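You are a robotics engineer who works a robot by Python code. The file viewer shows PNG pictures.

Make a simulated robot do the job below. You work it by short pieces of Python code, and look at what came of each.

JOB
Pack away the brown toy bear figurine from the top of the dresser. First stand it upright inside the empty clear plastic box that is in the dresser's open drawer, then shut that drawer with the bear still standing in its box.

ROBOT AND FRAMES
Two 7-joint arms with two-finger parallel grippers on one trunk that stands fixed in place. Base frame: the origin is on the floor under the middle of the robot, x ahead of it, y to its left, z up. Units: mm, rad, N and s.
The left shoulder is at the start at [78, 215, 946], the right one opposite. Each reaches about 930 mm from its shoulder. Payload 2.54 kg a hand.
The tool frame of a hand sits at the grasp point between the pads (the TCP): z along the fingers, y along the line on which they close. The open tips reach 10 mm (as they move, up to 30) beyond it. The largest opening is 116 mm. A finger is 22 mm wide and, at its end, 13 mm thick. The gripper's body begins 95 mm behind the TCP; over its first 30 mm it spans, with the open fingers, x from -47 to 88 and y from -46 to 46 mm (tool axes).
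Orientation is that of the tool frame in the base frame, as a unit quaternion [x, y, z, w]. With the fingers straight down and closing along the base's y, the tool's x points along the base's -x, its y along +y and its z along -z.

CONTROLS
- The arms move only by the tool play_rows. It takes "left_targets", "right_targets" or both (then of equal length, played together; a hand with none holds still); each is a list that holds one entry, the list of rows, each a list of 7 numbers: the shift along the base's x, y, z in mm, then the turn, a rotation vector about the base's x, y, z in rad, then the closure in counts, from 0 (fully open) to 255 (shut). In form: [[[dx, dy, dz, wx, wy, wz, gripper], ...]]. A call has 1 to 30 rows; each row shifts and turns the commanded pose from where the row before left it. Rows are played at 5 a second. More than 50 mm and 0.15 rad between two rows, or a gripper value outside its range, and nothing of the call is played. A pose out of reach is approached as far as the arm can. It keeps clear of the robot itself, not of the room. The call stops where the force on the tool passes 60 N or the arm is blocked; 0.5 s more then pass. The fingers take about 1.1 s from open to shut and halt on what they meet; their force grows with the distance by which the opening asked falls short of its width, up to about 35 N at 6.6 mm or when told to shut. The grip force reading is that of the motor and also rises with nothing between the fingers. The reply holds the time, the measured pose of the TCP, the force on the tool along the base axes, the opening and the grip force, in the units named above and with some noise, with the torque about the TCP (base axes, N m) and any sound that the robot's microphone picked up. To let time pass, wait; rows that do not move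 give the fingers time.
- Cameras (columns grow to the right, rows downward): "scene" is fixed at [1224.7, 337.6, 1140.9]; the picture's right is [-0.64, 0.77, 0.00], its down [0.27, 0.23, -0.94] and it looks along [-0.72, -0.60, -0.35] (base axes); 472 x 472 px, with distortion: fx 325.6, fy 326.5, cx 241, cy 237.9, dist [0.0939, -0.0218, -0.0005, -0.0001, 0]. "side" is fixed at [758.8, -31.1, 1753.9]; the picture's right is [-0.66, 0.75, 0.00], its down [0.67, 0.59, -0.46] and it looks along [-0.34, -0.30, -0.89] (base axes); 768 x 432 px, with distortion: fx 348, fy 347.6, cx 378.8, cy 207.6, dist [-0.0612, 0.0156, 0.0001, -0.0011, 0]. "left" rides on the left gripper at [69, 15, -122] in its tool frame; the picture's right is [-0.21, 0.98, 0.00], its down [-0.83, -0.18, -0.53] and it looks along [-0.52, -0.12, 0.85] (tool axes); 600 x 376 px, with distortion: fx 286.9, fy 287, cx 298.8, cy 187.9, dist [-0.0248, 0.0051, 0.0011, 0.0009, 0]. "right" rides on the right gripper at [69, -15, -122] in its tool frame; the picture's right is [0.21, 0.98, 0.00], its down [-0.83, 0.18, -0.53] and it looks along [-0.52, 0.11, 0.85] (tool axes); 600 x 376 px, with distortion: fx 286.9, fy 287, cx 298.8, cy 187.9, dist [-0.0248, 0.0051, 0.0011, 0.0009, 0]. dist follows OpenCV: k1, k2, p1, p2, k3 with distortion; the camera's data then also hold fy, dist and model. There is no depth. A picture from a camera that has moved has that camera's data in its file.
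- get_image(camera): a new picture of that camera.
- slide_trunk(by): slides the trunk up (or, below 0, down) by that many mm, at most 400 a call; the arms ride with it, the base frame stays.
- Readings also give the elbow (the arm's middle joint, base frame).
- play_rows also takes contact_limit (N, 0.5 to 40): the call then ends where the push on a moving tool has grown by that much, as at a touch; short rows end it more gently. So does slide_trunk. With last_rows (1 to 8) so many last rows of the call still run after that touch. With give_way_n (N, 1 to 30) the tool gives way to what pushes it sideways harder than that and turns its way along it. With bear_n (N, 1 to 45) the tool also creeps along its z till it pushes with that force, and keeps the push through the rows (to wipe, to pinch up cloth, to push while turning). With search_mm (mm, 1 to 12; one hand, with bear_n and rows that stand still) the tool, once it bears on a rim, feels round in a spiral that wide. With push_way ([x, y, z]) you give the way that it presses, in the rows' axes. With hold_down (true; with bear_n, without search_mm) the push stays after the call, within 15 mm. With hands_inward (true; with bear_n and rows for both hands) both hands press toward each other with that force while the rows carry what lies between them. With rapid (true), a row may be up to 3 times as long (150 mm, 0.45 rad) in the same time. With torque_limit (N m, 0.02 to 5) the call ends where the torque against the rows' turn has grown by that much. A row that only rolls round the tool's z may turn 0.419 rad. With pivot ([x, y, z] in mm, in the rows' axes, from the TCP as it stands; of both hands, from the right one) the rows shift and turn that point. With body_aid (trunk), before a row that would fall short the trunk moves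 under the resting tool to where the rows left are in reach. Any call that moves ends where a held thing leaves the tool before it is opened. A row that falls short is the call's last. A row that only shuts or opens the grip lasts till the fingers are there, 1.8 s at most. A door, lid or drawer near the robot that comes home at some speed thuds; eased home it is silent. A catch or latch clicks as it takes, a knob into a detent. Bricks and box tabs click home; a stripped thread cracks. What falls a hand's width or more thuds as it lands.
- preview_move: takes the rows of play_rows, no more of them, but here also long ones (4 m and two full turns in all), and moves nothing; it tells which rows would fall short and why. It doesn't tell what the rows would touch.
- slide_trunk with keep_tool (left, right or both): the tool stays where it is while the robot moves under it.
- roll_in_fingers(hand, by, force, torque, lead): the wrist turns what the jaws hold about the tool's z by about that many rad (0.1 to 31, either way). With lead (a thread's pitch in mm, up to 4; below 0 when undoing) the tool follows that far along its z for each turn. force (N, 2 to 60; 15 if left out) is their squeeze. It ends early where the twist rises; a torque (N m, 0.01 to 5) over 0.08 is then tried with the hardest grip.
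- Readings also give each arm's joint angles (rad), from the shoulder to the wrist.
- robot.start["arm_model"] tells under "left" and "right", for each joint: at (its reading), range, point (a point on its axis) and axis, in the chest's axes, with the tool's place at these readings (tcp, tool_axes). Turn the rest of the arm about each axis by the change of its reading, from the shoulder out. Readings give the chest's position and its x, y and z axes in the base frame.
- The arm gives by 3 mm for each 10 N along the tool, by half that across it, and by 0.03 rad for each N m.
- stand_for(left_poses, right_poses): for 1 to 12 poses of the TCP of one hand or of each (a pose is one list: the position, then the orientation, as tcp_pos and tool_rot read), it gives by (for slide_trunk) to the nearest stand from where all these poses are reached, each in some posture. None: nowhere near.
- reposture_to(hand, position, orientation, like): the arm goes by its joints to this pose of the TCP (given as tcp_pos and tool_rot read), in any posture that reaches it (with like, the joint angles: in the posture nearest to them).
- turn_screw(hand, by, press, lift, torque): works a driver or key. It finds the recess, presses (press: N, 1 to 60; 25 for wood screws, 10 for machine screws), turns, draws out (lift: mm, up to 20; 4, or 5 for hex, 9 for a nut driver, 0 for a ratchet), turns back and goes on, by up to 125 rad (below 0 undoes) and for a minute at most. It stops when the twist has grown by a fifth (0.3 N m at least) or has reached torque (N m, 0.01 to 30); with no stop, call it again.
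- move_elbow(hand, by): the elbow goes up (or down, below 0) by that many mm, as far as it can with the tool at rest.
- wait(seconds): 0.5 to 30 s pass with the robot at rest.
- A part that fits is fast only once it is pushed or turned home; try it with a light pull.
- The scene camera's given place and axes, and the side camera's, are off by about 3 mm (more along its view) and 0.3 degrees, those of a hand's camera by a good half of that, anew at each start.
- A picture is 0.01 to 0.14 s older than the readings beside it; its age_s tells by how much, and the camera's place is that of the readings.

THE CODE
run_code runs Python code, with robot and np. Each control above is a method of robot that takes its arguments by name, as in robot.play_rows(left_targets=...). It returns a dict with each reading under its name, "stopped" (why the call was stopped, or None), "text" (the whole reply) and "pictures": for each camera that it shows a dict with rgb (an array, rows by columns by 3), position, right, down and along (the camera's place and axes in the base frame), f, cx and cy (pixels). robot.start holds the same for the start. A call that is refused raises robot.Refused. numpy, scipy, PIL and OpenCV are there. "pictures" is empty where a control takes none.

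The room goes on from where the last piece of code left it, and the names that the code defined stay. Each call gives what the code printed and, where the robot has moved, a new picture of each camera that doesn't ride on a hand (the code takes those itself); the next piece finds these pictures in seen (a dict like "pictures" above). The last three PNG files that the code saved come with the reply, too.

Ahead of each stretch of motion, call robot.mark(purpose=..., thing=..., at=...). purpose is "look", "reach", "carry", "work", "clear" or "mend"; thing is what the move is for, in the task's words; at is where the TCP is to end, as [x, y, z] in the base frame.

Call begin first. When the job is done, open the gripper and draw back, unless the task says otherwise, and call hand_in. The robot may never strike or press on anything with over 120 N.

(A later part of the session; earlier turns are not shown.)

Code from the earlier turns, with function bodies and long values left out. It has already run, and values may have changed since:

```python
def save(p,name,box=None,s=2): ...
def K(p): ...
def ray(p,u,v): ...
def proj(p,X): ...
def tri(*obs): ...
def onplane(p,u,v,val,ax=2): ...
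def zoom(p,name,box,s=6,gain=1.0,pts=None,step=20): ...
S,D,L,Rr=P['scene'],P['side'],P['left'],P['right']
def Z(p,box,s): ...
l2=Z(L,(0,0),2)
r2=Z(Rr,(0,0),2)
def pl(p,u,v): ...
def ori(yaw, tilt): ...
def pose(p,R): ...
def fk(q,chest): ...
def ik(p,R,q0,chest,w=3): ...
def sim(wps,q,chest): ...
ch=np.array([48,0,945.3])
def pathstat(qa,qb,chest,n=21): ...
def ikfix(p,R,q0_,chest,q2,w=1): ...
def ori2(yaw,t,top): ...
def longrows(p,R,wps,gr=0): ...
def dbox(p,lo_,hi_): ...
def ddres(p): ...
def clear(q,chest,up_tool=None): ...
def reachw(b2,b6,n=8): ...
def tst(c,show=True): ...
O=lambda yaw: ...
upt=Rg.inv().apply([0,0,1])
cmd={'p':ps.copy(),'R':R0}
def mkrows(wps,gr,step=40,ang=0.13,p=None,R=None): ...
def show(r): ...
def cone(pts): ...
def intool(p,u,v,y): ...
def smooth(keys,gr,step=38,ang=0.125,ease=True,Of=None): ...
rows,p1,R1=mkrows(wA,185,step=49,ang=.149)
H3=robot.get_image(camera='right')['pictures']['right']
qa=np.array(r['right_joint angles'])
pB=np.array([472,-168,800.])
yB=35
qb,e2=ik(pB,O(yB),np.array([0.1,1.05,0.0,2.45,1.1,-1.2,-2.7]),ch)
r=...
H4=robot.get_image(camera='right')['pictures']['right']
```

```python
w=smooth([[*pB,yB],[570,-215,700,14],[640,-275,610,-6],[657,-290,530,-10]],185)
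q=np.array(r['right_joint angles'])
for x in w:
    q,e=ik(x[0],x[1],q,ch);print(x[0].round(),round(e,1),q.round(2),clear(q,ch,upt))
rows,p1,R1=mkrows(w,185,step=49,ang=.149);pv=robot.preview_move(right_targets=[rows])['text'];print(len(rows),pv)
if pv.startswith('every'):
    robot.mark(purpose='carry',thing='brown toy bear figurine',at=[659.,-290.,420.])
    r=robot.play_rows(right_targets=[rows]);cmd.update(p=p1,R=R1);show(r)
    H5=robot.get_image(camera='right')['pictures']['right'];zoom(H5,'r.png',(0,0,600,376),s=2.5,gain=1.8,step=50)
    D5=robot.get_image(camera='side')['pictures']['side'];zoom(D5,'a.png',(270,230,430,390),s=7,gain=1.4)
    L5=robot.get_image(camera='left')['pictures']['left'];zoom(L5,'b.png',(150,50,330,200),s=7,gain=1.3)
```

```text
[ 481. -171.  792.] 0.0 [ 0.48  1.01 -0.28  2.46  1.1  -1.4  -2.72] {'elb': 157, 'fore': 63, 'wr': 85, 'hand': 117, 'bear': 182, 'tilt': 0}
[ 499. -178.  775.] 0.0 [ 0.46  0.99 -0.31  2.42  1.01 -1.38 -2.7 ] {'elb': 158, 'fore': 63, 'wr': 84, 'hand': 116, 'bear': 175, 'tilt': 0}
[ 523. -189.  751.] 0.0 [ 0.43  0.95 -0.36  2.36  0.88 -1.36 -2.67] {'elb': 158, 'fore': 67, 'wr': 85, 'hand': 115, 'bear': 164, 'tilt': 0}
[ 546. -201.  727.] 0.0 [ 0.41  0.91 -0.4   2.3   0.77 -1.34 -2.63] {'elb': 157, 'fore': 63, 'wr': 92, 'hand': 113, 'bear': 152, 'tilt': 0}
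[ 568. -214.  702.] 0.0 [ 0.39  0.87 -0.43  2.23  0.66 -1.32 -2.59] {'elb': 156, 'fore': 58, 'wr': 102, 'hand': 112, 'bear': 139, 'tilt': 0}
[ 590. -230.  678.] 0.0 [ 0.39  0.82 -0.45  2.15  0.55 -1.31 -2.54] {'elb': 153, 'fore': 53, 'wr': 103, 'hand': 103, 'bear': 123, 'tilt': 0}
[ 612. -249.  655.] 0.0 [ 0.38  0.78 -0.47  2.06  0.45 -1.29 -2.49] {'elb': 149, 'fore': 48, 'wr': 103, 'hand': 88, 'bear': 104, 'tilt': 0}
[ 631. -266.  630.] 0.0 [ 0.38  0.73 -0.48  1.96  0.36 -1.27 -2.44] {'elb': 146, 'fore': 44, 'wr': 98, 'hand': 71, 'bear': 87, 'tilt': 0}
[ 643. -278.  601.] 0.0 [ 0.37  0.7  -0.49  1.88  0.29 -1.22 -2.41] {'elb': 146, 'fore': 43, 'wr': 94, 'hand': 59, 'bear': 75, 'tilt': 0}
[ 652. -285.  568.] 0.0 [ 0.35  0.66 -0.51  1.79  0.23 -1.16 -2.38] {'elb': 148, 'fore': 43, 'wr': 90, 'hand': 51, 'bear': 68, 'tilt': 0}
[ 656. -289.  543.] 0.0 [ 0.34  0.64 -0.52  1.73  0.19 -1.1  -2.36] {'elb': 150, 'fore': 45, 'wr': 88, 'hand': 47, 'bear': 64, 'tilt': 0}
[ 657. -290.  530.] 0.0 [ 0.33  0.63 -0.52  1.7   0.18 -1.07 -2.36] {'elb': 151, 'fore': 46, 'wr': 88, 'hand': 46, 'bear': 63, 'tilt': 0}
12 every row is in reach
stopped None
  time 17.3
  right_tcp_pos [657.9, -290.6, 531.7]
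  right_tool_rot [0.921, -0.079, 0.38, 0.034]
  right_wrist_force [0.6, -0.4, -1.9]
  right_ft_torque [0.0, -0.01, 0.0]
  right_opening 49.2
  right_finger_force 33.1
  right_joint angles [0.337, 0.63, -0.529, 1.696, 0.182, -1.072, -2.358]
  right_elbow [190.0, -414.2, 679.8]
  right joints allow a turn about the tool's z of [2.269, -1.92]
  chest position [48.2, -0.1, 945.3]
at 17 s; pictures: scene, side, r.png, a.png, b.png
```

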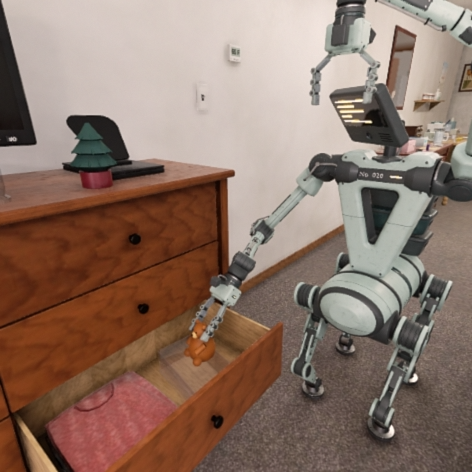

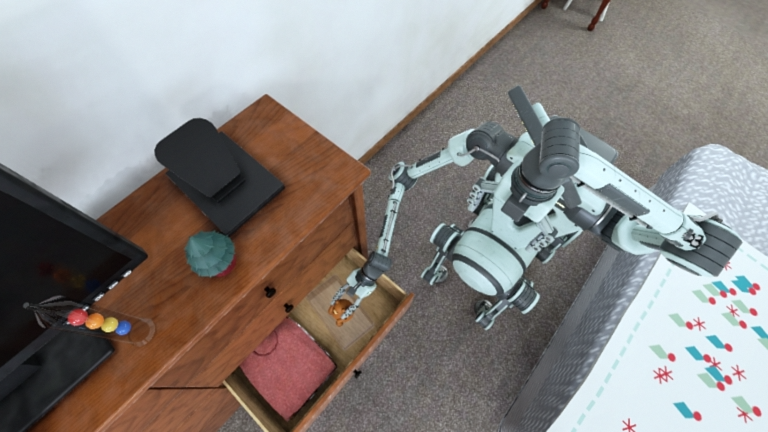

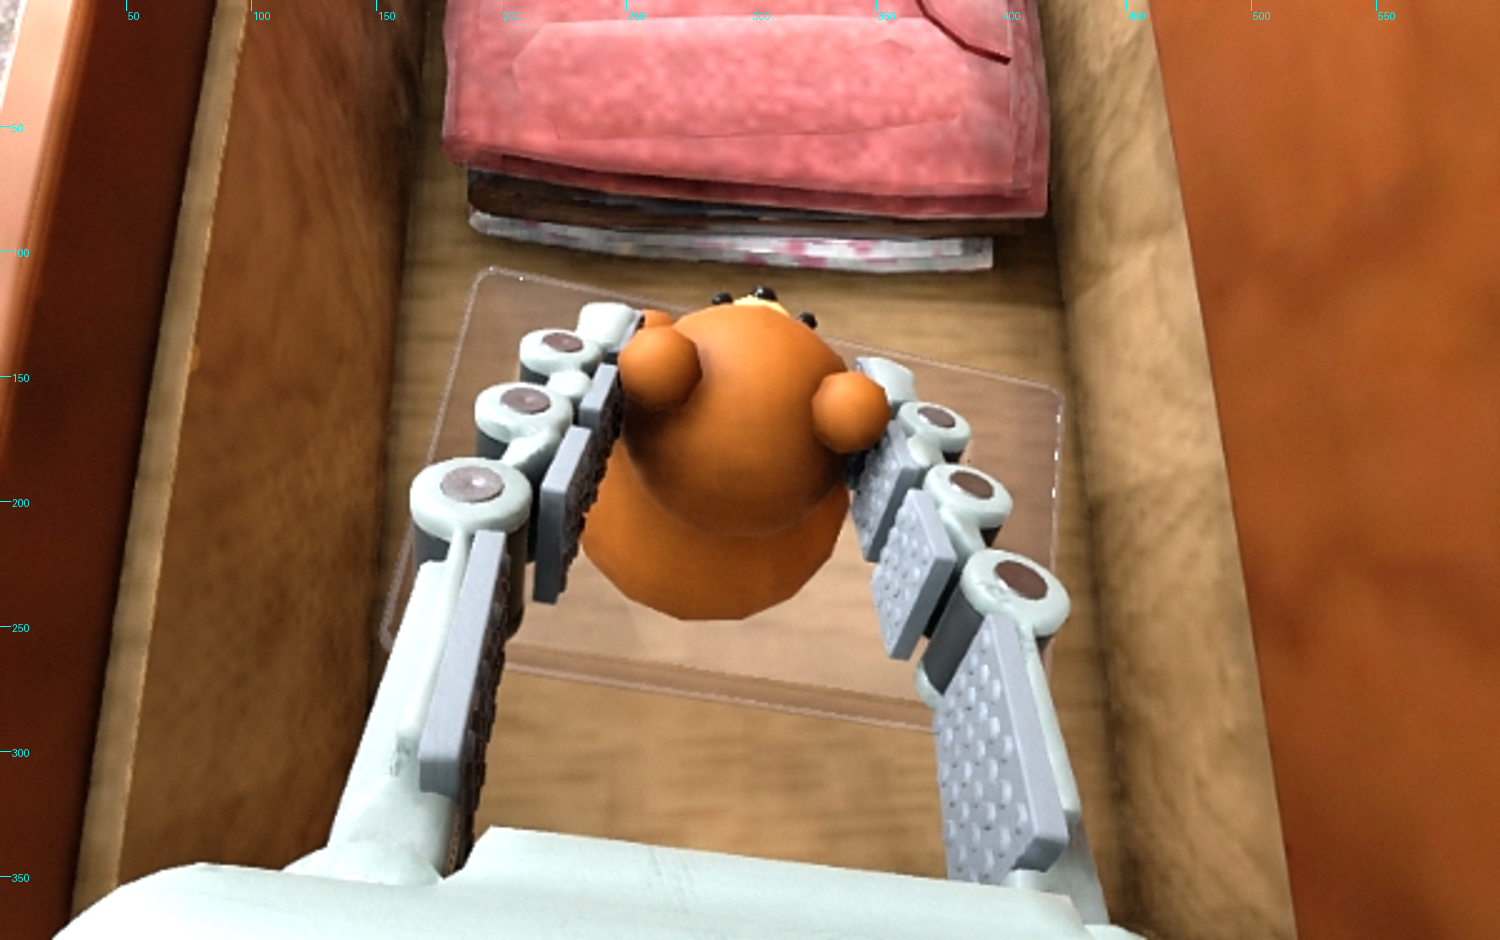

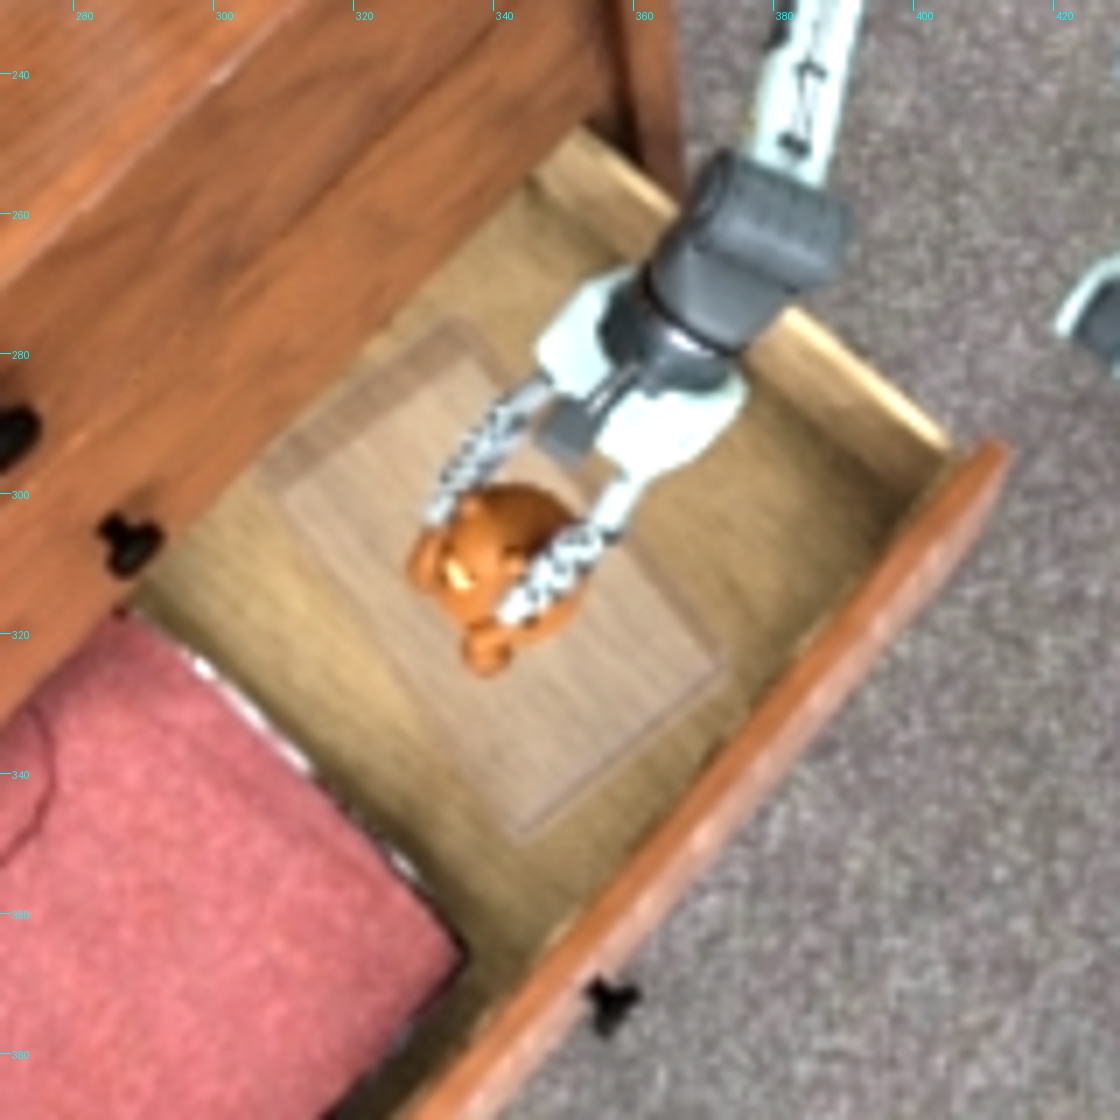

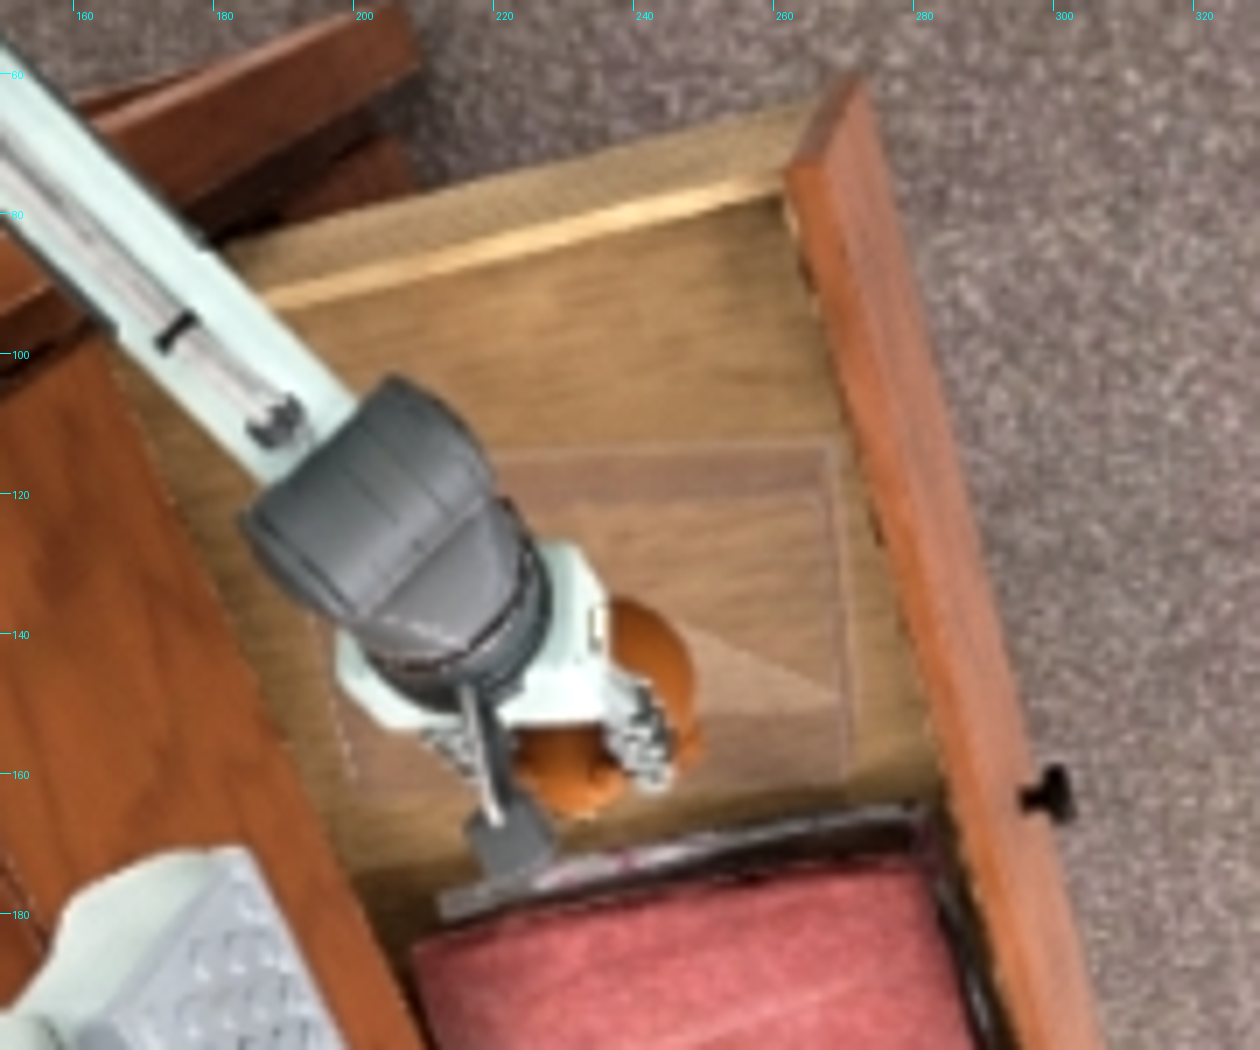

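```python
h5=Z(H5,(0,0),2.5);h4=Z(H4,(0,0),2);d=Z(D,(270,230),7);l=Z(L,(150,50),7);s=Z(S,(140,280),7)
print('rim back +x',tri(h5(1063,388),h4(893,483),s(128,500),l(355,797)),tri(h5(1063,388),h4(893,483)))
print('rim front +x',tri(h5(480,264),h4(752,288),d(517,845)))
for zz in (385,392):
    print([onplane(*h5(*uv),zz) for uv in((1063,388),(480,264),(377,650),(935,728))])
print('floor corner',tri(s(410,358),d(530,180)))
print('floor back edge',onplane(*h5(1085,490),-470,1),onplane(*h5(1085,490),320),onplane(*s(410,358),320),onplane(*s(60,590),320))
print('floor back edge',onplane(*h5(1085,490),330),onplane(*s(410,358),330),onplane(*s(60,590),330))
print('side wall top far',tri(h4(932,27),l2(612,489),r2(650,498)))
print('knob',tri(h4(701,201),d(622,1010),l(1062,793),s(552,993)),'knob2',tri(h4(1100,335),d(140,552),l2(415,432),s(35,202)))
print('upper drawer lower edge',onplane(*h5(1220,440),514),onplane(*h5(1295,930),514),onplane(*h4(1000,365),514))
print('front top edge',onplane(*h5(75,0),510),onplane(*h5(0,480),510),onplane(*h5(15,0),510))
```

```text
rim back +x (array([ 713.5, -450.1,  396.3]), [5.9, 4.6, 2.5, 4.6]) (array([ 723.7, -459. ,  375.8]), [3.7, 3.7])
rim front +x (array([ 762.2, -203.9,  390.9]), [2.2, 2.0, 2.7])
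[array([ 723.4, -456.3,  385. ]), array([ 767.6, -203.1,  385. ]), array([ 615.1, -176.4,  385. ]), array([ 581. , -385.3,  385. ])]
[array([ 720.9, -451.7,  392. ]), array([ 764. , -204.8,  392. ]), array([ 615.3, -178.7,  392. ]), array([ 582.1, -382.4,  392. ])]
floor corner (array([ 490.5, -477.7,  337.5]), [15.5, 15.5])
floor back edge [ 679.3 -470.   372.5] [ 689.2 -506.1  320. ] [ 484.8 -507.6  320. ] [ 720.7 -507.   320. ]
floor back edge [ 687.3 -499.2  330. ] [ 493.8 -497.3  330. ] [ 726.8 -496.7  330. ]
side wall top far (array([1080.8, -153.6,  482.2]), [6.3, 3.3, 3.1])
knob (array([ 781.4, -105.8,  409.2]), [2.6, 2.1, 3.6, 1.6]) knob2 (array([ 782.7, -389.7,  620.3]), [3.0, 1.4, 3.0, 1.2])
upper drawer lower edge [ 665.6 -411.5  514. ] [ 554.9 -412.1  514. ] [ 801.1 -399.8  514. ]
front top edge [ 764.5 -138.5  510. ] [ 652.5 -143.9  510. ] [ 763.  -126.5  510. ]
at 17 s; pictures: none, as the robot has not moved
```

```python
Rp=O(-10)
robot.mark(purpose='carry',thing='brown toy bear figurine',at=[659.,-298.,424.])
rows,p1,R1=mkrows([([659,-298,445],Rp)],185,step=22)
r=robot.play_rows(right_targets=[rows]);cmd.update(p=p1,R=R1);print(r['stopped'],r['right_tcp_pos'],r['right_wrist_force'])
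if r['stopped'] is None and r['right_wrist_force'][2]<0.5:
    rows,p1,R1=mkrows([([659,-298,409],Rp)],185,step=2.5)
    r=robot.play_rows(right_targets=[rows],contact_limit=3);print(r['text'])
H6=robot.get_image(camera='right')['pictures']['right'];zoom(H6,'r.png',(0,0,600,376),s=2,gain=1.6,step=50)
S6=robot.get_image(camera='scene')['pictures']['scene'];zoom(S6,'c.png',(140,280,300,440),s=7,gain=1.3)
```

```text
None [658.4, -298.4, 445.2] [-0.3, 0.4, -4.2]
time: 21.7
left_tcp_pos: [405.6, -34.7, 1163.9]
left_tool_rot: [0.001, 1.0, 0.0, 0.0]
left_wrist_force: [-0.2, -0.3, -0.2]
left_ft_torque: [0.0, -0.04, -0.01]
left_opening: 116.2
left_finger_force: 0.1
left_joint angles: [2.569, 0.112, -1.67, 1.084, -0.651, 2.011, -2.002]
left_elbow: [267.8, 235.7, 1239.7]
right_tcp_pos: [659.9, -298.3, 419.0]
right_tool_rot: [0.921, -0.078, 0.381, 0.034]
right_wrist_force: [0.0, 0.1, -3.0]
right_ft_torque: [0.0, -0.03, 0.0]
right_opening: 49.2
right_finger_force: 33.5
right_joint angles: [0.293, 0.532, -0.571, 1.398, 0.052, -0.787, -2.314]
right_elbow: [180.0, -384.6, 654.7]
right joints allow a turn about the tool's z of: [2.094, -2.269]
trunk travel left (down, up): [-182.0, 107.0]
chest position: [48.2, -0.1, 945.1]
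chest axes: [[1.0, 0.0, -0.0003], [0.0, 1.0, 0.0001], [0.0003, -0.0001, 1.0]]
stopped in row 13 (right hand): the force on the tool changed by as much as was asked; the commanded pose now lies on the row's line, as far along as the tool got
at 22 s; pictures: scene, side, r.png, c.png
```

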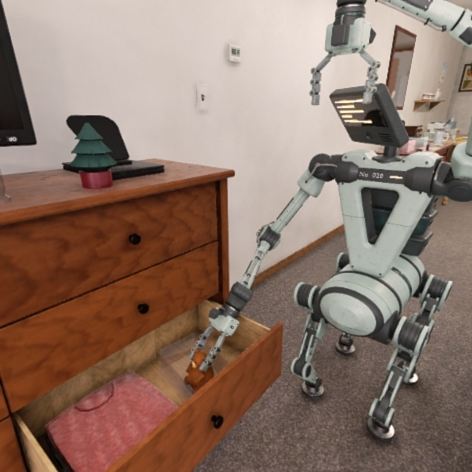

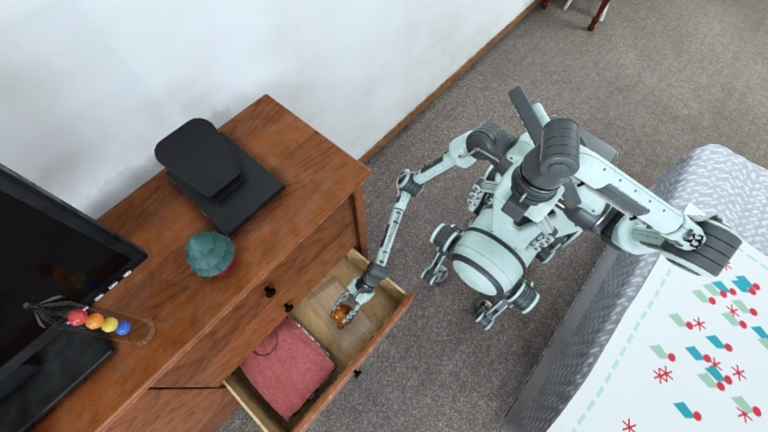

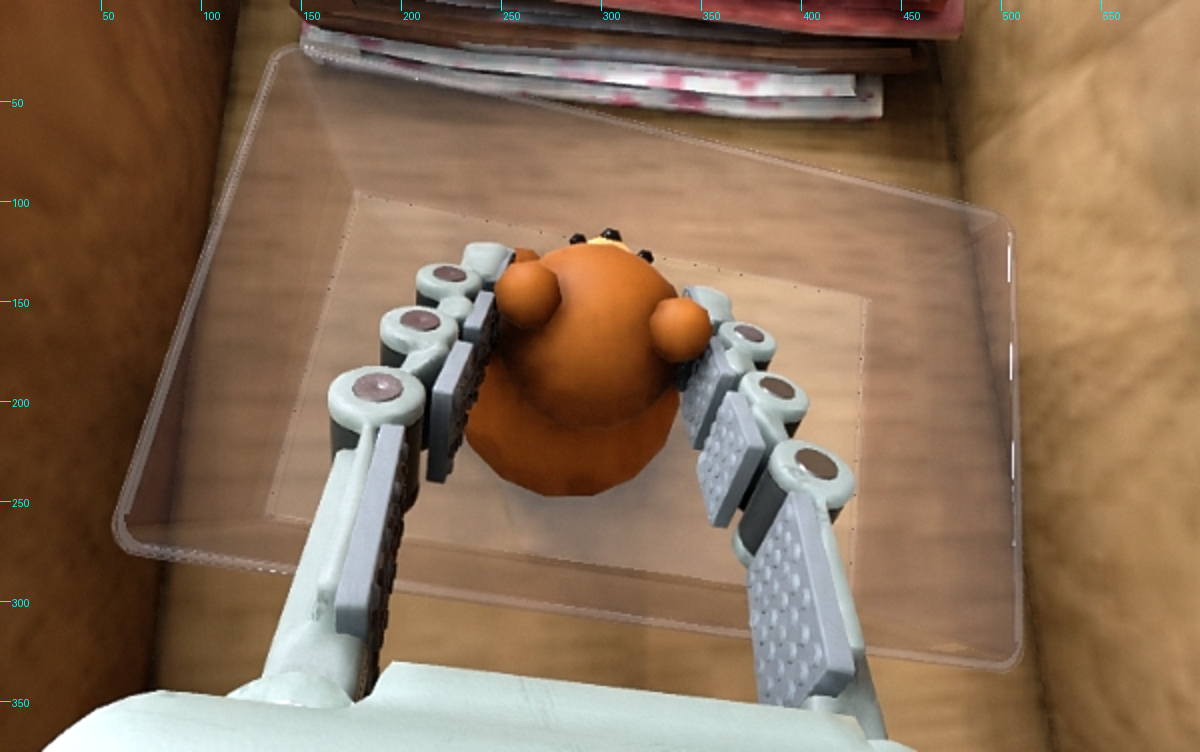

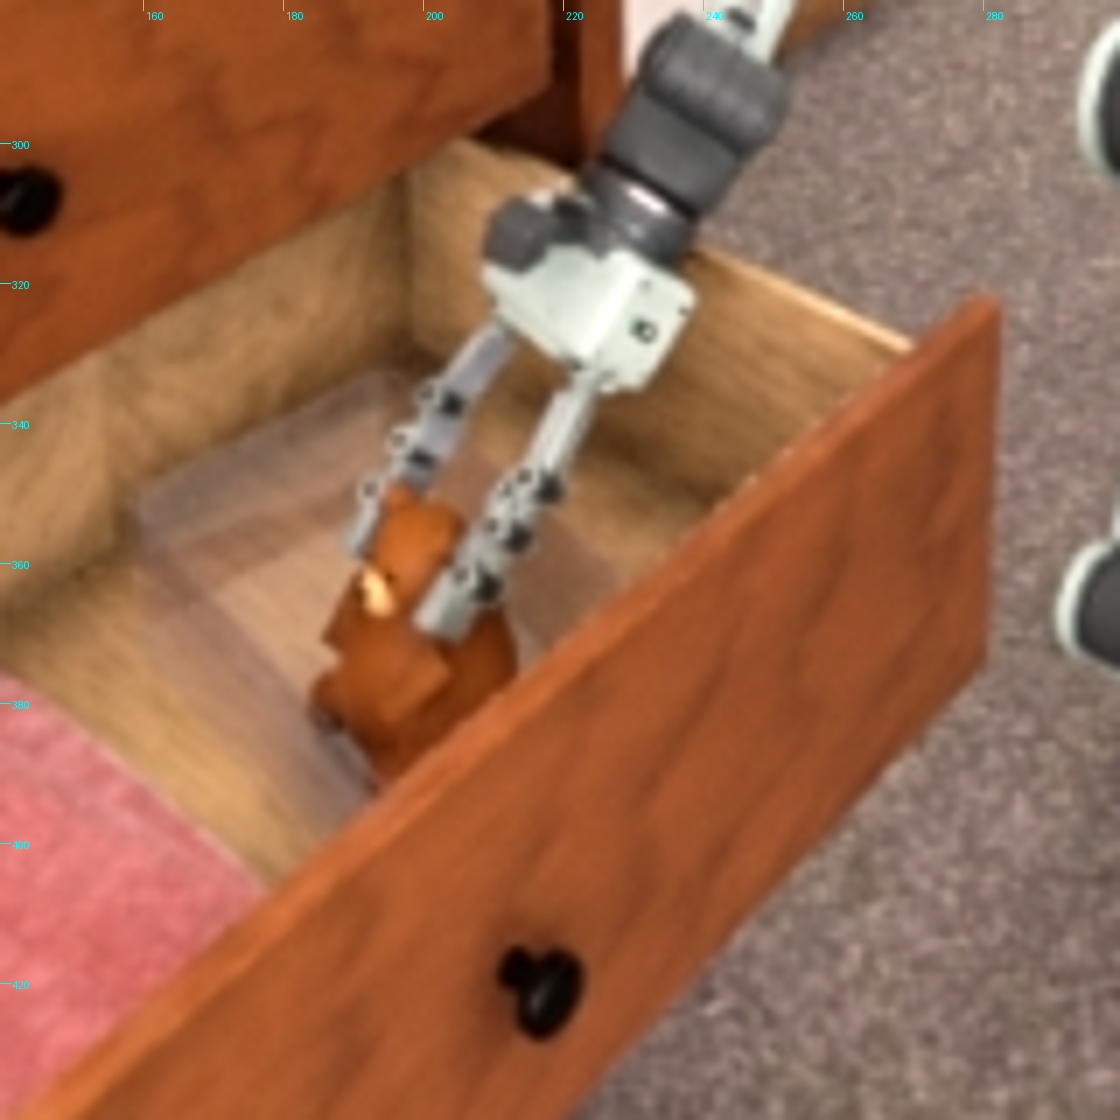

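```python
h6=Z(H6,(0,0),2)
fl,e=tri(h6(870,298),d(283,495),s(145,650),l(405,722));print('box floor corner',fl,e)
print([onplane(*h6(*uv),317) for uv in((870,298),(357,190),(268,515))])
cmd.update(p=np.array([659,-298,419.]),R=Rp)
O2=lambda v:ori2(v[0],v[1],1)
rows=[[0,0,-0.8,0,0,0,185],[0]*6+[140],[0]*6+[90]]
cmd['p'][2]-=0.8
w=smooth([[*cmd['p'],-10,-45],[635,-293,465,-10,-45],[632,-275,545,-14,-47]],90,step=35,Of=O2)
rw,p1,R1=mkrows(w,90,step=49,ang=.149);rows+=rw
pv=robot.preview_move(right_targets=[rows])['text'];print(pv)
if 305<fl[2]<328 and pv.startswith('every'):
    robot.mark(purpose='clear',thing='brown toy bear figurine',at=p1.tolist())
    r=robot.play_rows(right_targets=[rows]);cmd.update(p=p1,R=R1);show(r);print(r['text'][-200:])
    H7=robot.get_image(camera='right')['pictures']['right'];zoom(H7,'r.png',(0,0,600,376),s=2,gain=1.6,step=50)
    S7=robot.get_image(camera='scene')['pictures']['scene'];zoom(S7,'c.png',(140,280,300,440),s=7,gain=1.3)
else: cmd['p'][2]+=0.8
```

```text
box floor corner [ 713.5 -449.2  312.3] [5.1, 1.4, 0.6, 4.3]
[array([ 717.1, -445.9,  317. ]), array([ 757.5, -208.8,  317. ]), array([ 621.3, -185.7,  317. ])]
every row is in reach
stopped None
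  time 25.6
  right_tcp_pos [632.6, -274.0, 544.0]
  right_tool_rot [0.91, -0.112, 0.396, 0.051]
  right_wrist_force [-0.5, -0.5, -0.4]
  right_ft_torque [0.04, 0.05, -0.02]
  right_opening 74.5
  right_finger_force 0.1
  right_joint angles [0.276, 0.6, -0.524, 1.812, 0.04, -1.175, -2.244]
  right_elbow [172.1, -403.7, 667.6]
  right joints allow a turn about the tool's z of [1.92, -2.094]
  chest position [48.0, 0.0, 945.3]
ints allow a turn about the tool's z of: [1.92, -2.094]
trunk travel left (down, up): [-182.0, 107.0]
chest position: [48.0, 0.0, 945.3]
chest axes: [[1.0, 0.0, 0.0], [0.0, 1.0, 0.0], [0.0, 0.0, 1.0]]
at 26 s; pictures: scene, side, r.png, c.png
```

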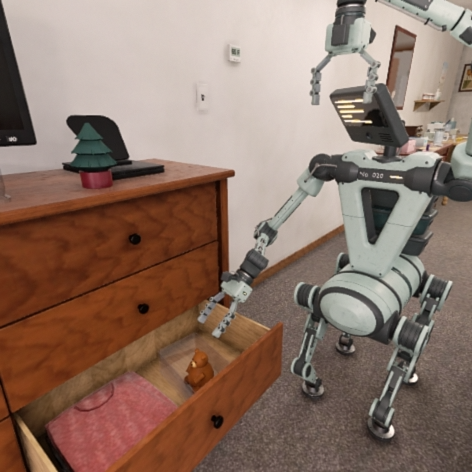

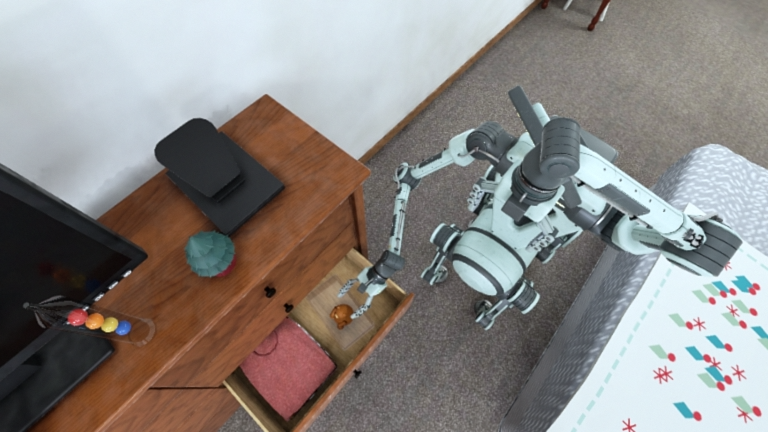

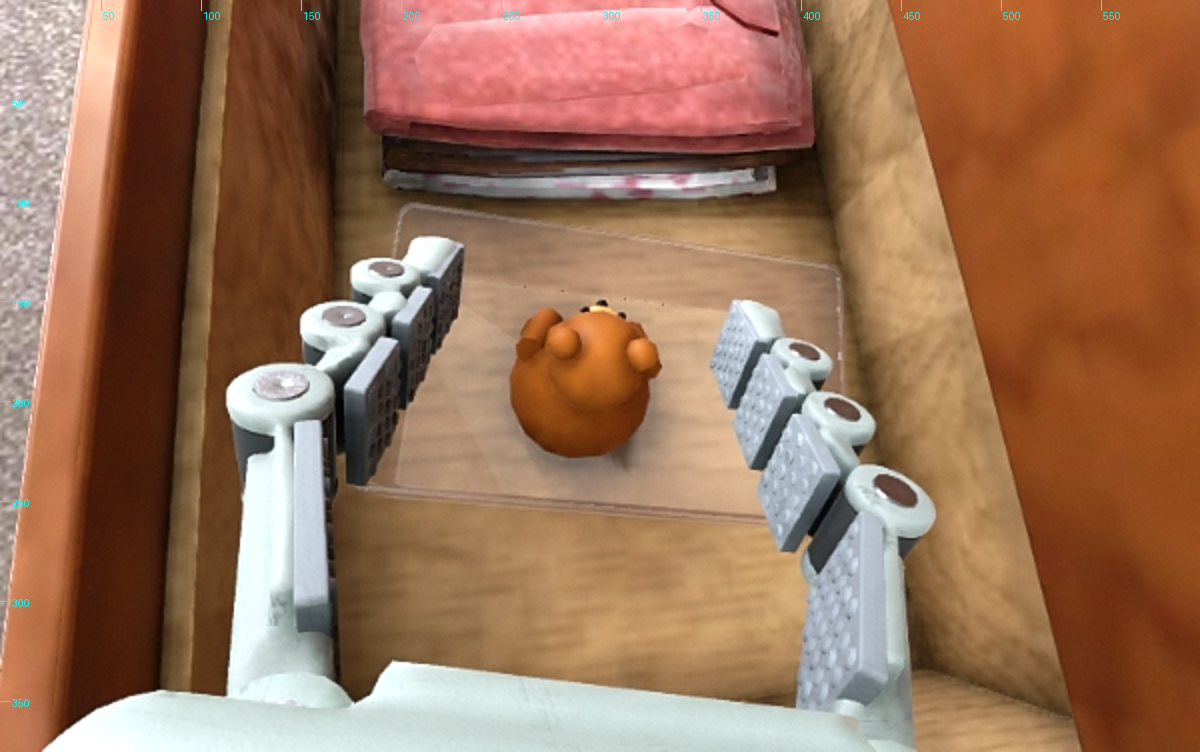

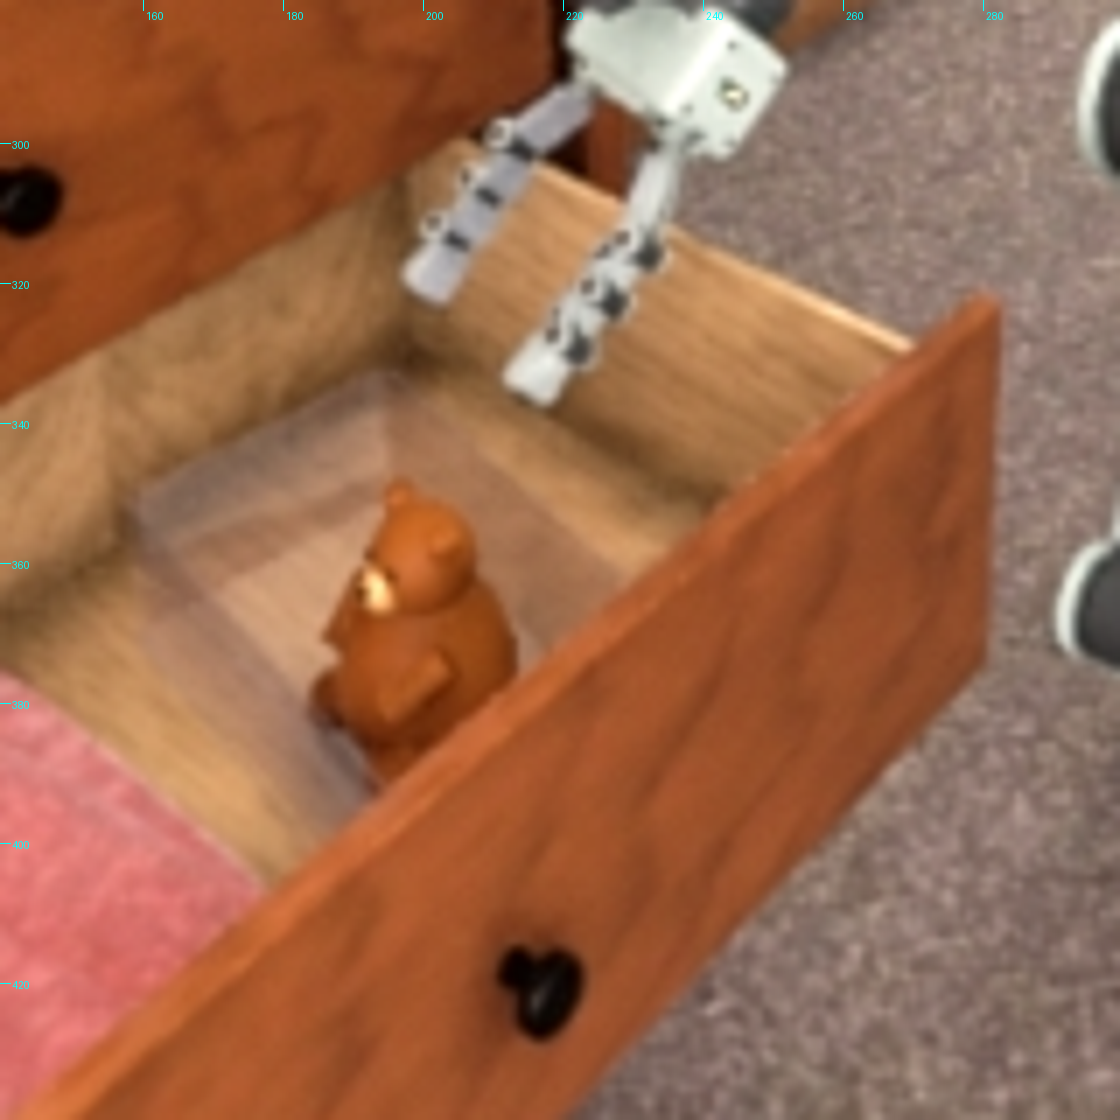

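```python
Rq=O2((-42,-55))
w=smooth([[*cmd['p'],-14,-47],[650,-190,580,-26,-50],[672,-95,570,-38,-54],[685,-68,520,-42,-55],[690,-78,465,-42,-55]],255,step=38,Of=O2)
q=np.array(r['right_joint angles'])
for x in w+[(np.array([690,y,465.]),Rq) for y in (-130,-180,-230,-280,-330,-382)]:
    q,e=ik(x[0],x[1],q,ch);print(x[0].round(),round(e,1),q.round(2),fk(q,ch)[2][3].round(),clear(q,ch))
rows,p1,R1=mkrows(w,255,step=49,ang=.149)
for i,rw in enumerate(rows): rw[6]=int(min(255,90+30*(i+1)))
print(len(rows),robot.preview_move(right_targets=[rows+[[0,-40,0,0,0,0,255]]*8])['text'])
```

```text
[ 634. -265.  552.] 0.0 [ 0.29  0.57 -0.53  1.82  0.01 -1.22 -2.23] [ 181. -396.  663.] {'elb': 159, 'fore': 81, 'wr': 125, 'hand': 71}
[ 638. -244.  564.] 0.0 [ 0.33  0.5  -0.56  1.82 -0.07 -1.31 -2.19] [ 195. -374.  655.] {'elb': 148, 'fore': 98, 'wr': 152, 'hand': 92}
[ 645. -213.  577.] 0.0 [ 0.38  0.4  -0.6   1.79 -0.18 -1.41 -2.13] [ 215. -340.  648.] {'elb': 137, 'fore': 120, 'wr': 192, 'hand': 123}
[ 652. -181.  580.] 0.0 [ 0.43  0.29 -0.65  1.72 -0.29 -1.48 -2.06] [ 233. -304.  644.] {'elb': 137, 'fore': 140, 'wr': 233, 'hand': 156}
[ 659. -145.  578.] 0.0 [ 0.48  0.18 -0.7   1.61 -0.41 -1.53 -1.97] [ 250. -264.  644.] {'elb': 149, 'fore': 162, 'wr': 279, 'hand': 193}
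[ 667. -112.  574.] 0.0 [ 0.52  0.07 -0.75  1.47 -0.5  -1.57 -1.88] [ 266. -225.  649.] {'elb': 169, 'fore': 182, 'wr': 322, 'hand': 228}
[675. -88. 565.] 0.0 [ 0.57 -0.02 -0.77  1.33 -0.56 -1.58 -1.79] [ 277. -195.  658.] {'elb': 188, 'fore': 201, 'wr': 352, 'hand': 253}
[683. -70. 533.] 0.0 [ 0.6  -0.09 -0.79  1.13 -0.6  -1.53 -1.68] [ 285. -168.  666.] {'elb': 209, 'fore': 222, 'wr': 375, 'hand': 272}
[687. -69. 500.] 0.0 [ 0.6  -0.12 -0.79  1.01 -0.62 -1.45 -1.6 ] [ 286. -159.  669.] {'elb': 217, 'fore': 230, 'wr': 377, 'hand': 274}
[690. -73. 477.] 0.0 [ 0.61 -0.13 -0.8   0.92 -0.62 -1.4  -1.55] [ 286. -157.  669.] {'elb': 219, 'fore': 232, 'wr': 372, 'hand': 269}
[690. -78. 465.] 0.0 [ 0.61 -0.13 -0.8   0.89 -0.63 -1.37 -1.53] [ 286. -157.  669.] {'elb': 219, 'fore': 232, 'wr': 368, 'hand': 264}
[ 690. -130.  465.] 0.0 [ 0.56 -0.01 -0.77  1.03 -0.59 -1.35 -1.59] [ 275. -199.  656.] {'elb': 186, 'fore': 199, 'wr': 316, 'hand': 212}
[ 690. -180.  465.] 0.0 [ 0.52  0.1  -0.74  1.13 -0.55 -1.33 -1.63] [ 265. -236.  649.] {'elb': 161, 'fore': 174, 'wr': 266, 'hand': 162}
[ 690. -230.  465.] 0.0 [ 0.49  0.19 -0.71  1.19 -0.51 -1.29 -1.66] [ 255. -270.  648.] {'elb': 142, 'fore': 148, 'wr': 216, 'hand': 112}
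[ 690. -280.  465.] 0.0 [ 0.47  0.29 -0.67  1.23 -0.46 -1.23 -1.69] [ 246. -302.  650.] {'elb': 128, 'fore': 120, 'wr': 166, 'hand': 62}
[ 690. -330.  465.] 0.0 [ 0.45  0.37 -0.63  1.25 -0.4  -1.17 -1.72] [ 237. -331.  655.] {'elb': 121, 'fore': 90, 'wr': 116, 'hand': 12}
[ 690. -382.  465.] 0.0 [ 0.44  0.45 -0.6   1.25 -0.34 -1.1  -1.74] [ 229. -358.  663.] {'elb': 118, 'fore': 58, 'wr': 64, 'hand': 0}
11 every row is in reach
at 26 s; pictures: scene, side
```

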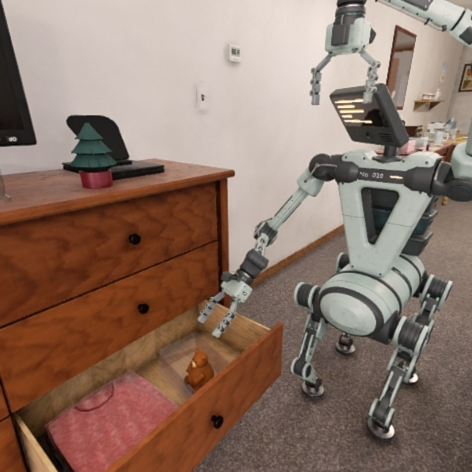

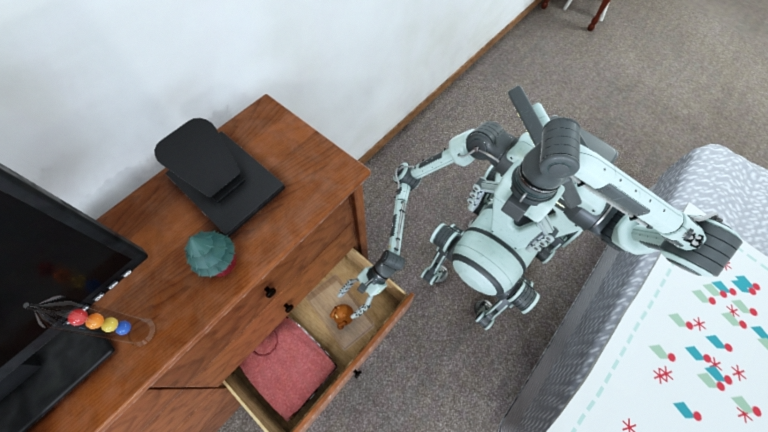

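```python
robot.mark(purpose='reach',thing="dresser's open drawer",at=[690.,-96.,465.])
r=robot.play_rows(right_targets=[rows]);cmd.update(p=p1,R=R1);print(r['stopped'],r['right_tcp_pos'],r['right_wrist_force'],r['right_opening'])
if r['stopped'] is None and np.linalg.norm(np.array(r['right_tcp_pos'])-p1)<8:
    robot.mark(purpose='work',thing="dresser's open drawer",at=[690.,-382.,465.])
    r=robot.play_rows(right_targets=[[[0,-5,0,0,0,0,255]]*11],contact_limit=30);show(r)
    if r['stopped'] is None: cmd['p']=cmd['p']+[0,-55,0]
H8=robot.get_image(camera='right')['pictures']['right'];zoom(H8,'r.png',(0,0,600,376),s=2,gain=1.4,step=50)
L8=robot.get_image(camera='left')['pictures']['left'];zoom(L8,'b.png',(150,50,350,220),s=5,gain=1.3)
```

```text
None [690.8, -76.6, 465.5] [0.0, 0.5, -0.6] 0.2
stopped None
  time 30.9
  right_tcp_pos [690.8, -132.0, 465.3]
  right_tool_rot [0.829, -0.316, 0.431, 0.165]
  right_wrist_force [-1.2, 2.4, 0.5]
  right_ft_torque [-0.01, 0.01, 0.0]
  right_opening 0.2
  right_finger_force 29.1
  right_joint angles [0.557, -0.003, -0.771, 1.033, -0.59, -1.351, -1.592]
  right_elbow [275.9, -198.2, 653.1]
  right joints allow a turn about the tool's z of [1.047, -2.269]
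  chest position [47.0, 0.5, 944.3]
at 31 s; pictures: scene, side, r.png, b.png
```

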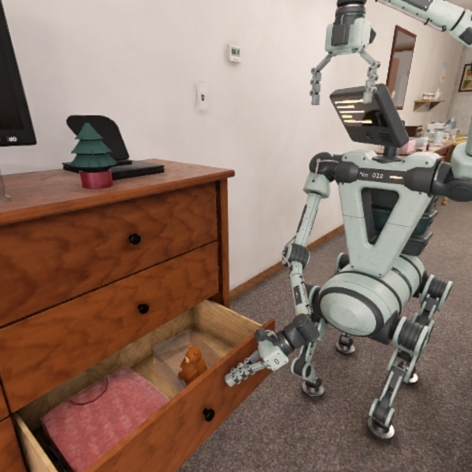

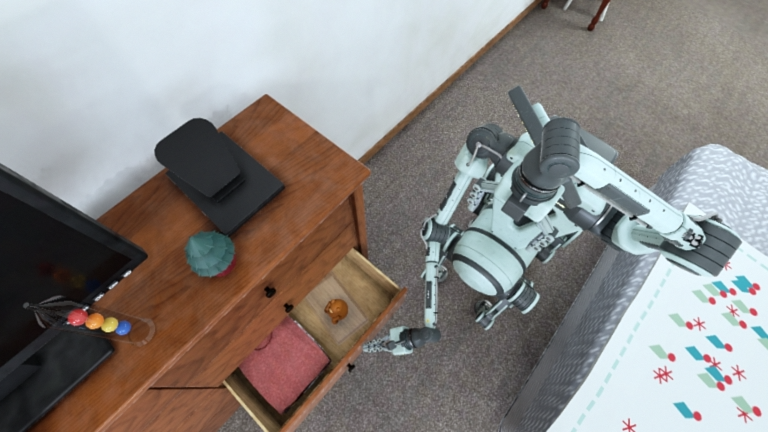

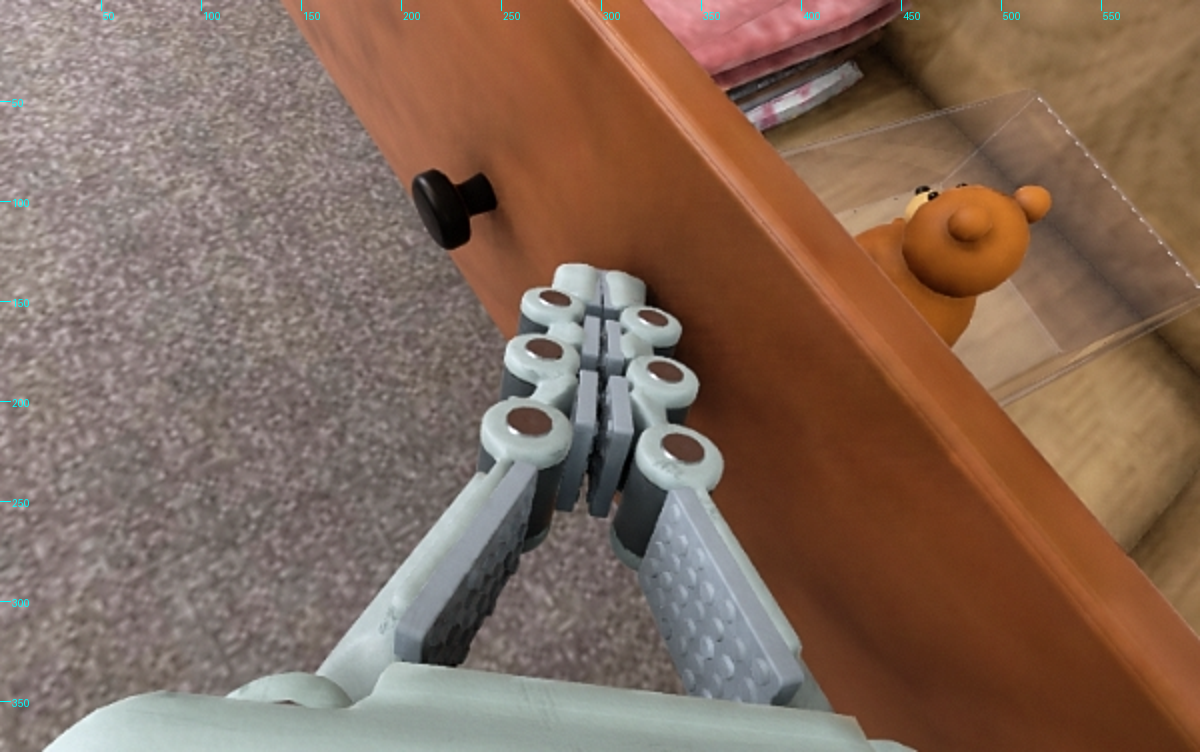

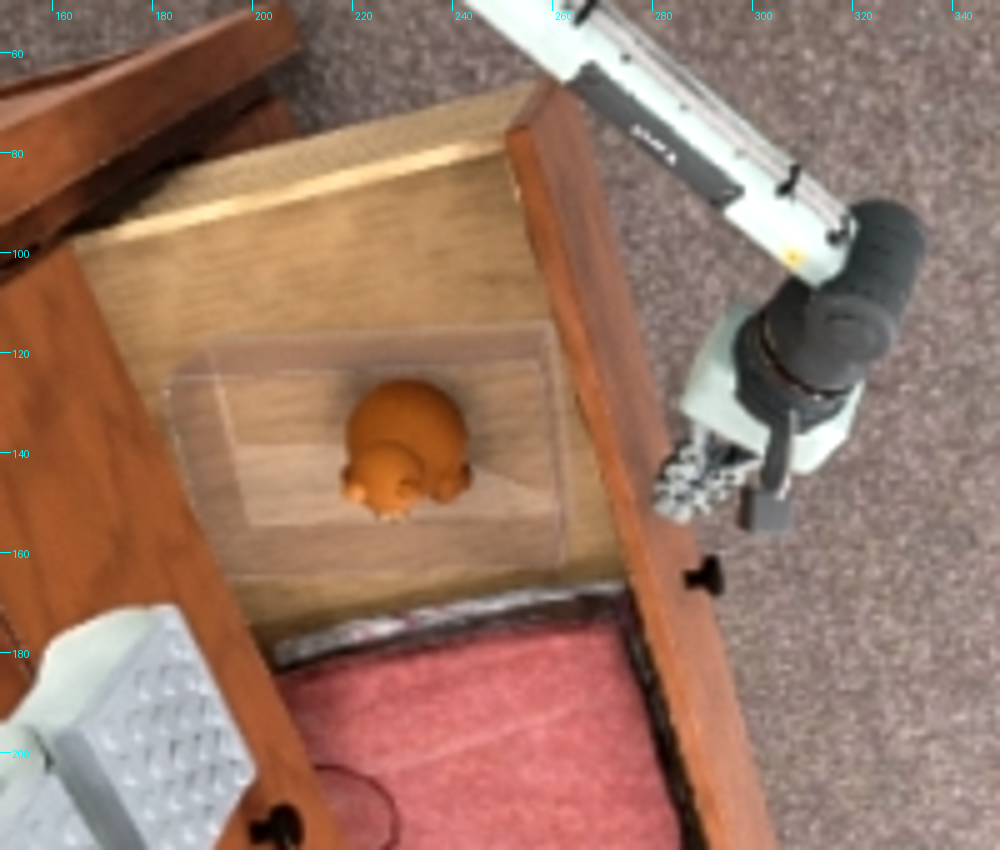

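```python
robot.mark(purpose='work',thing="dresser's open drawer",at=[690.,-385.,465.])
st=[4,7]+[10]*18+[7,4]
r=robot.play_rows(right_targets=[[[0,-a,0,0,0,0,255] for a in st]]);show(r)
if r['stopped'] is None: cmd['p']=cmd['p']+[0,-sum(st),0]
H9=robot.get_image(camera='right')['pictures']['right'];zoom(H9,'r.png',(0,0,600,376),s=2,gain=1.6,step=50)
```

```text
stopped None
  time 35.7
  right_tcp_pos [689.5, -335.9, 465.9]
  right_tool_rot [0.829, -0.315, 0.432, 0.164]
  right_wrist_force [1.0, 2.7, -0.8]
  right_ft_torque [0.02, -0.05, 0.07]
  right_opening 0.2
  right_finger_force 29.4
  right_joint angles [0.44, 0.372, -0.609, 1.257, -0.405, -1.155, -1.738]
  right_elbow [235.7, -333.1, 652.7]
  right joints allow a turn about the tool's z of [2.618, -2.269]
  chest position [47.1, 0.5, 944.5]
at 36 s; pictures: scene, side, r.png
```

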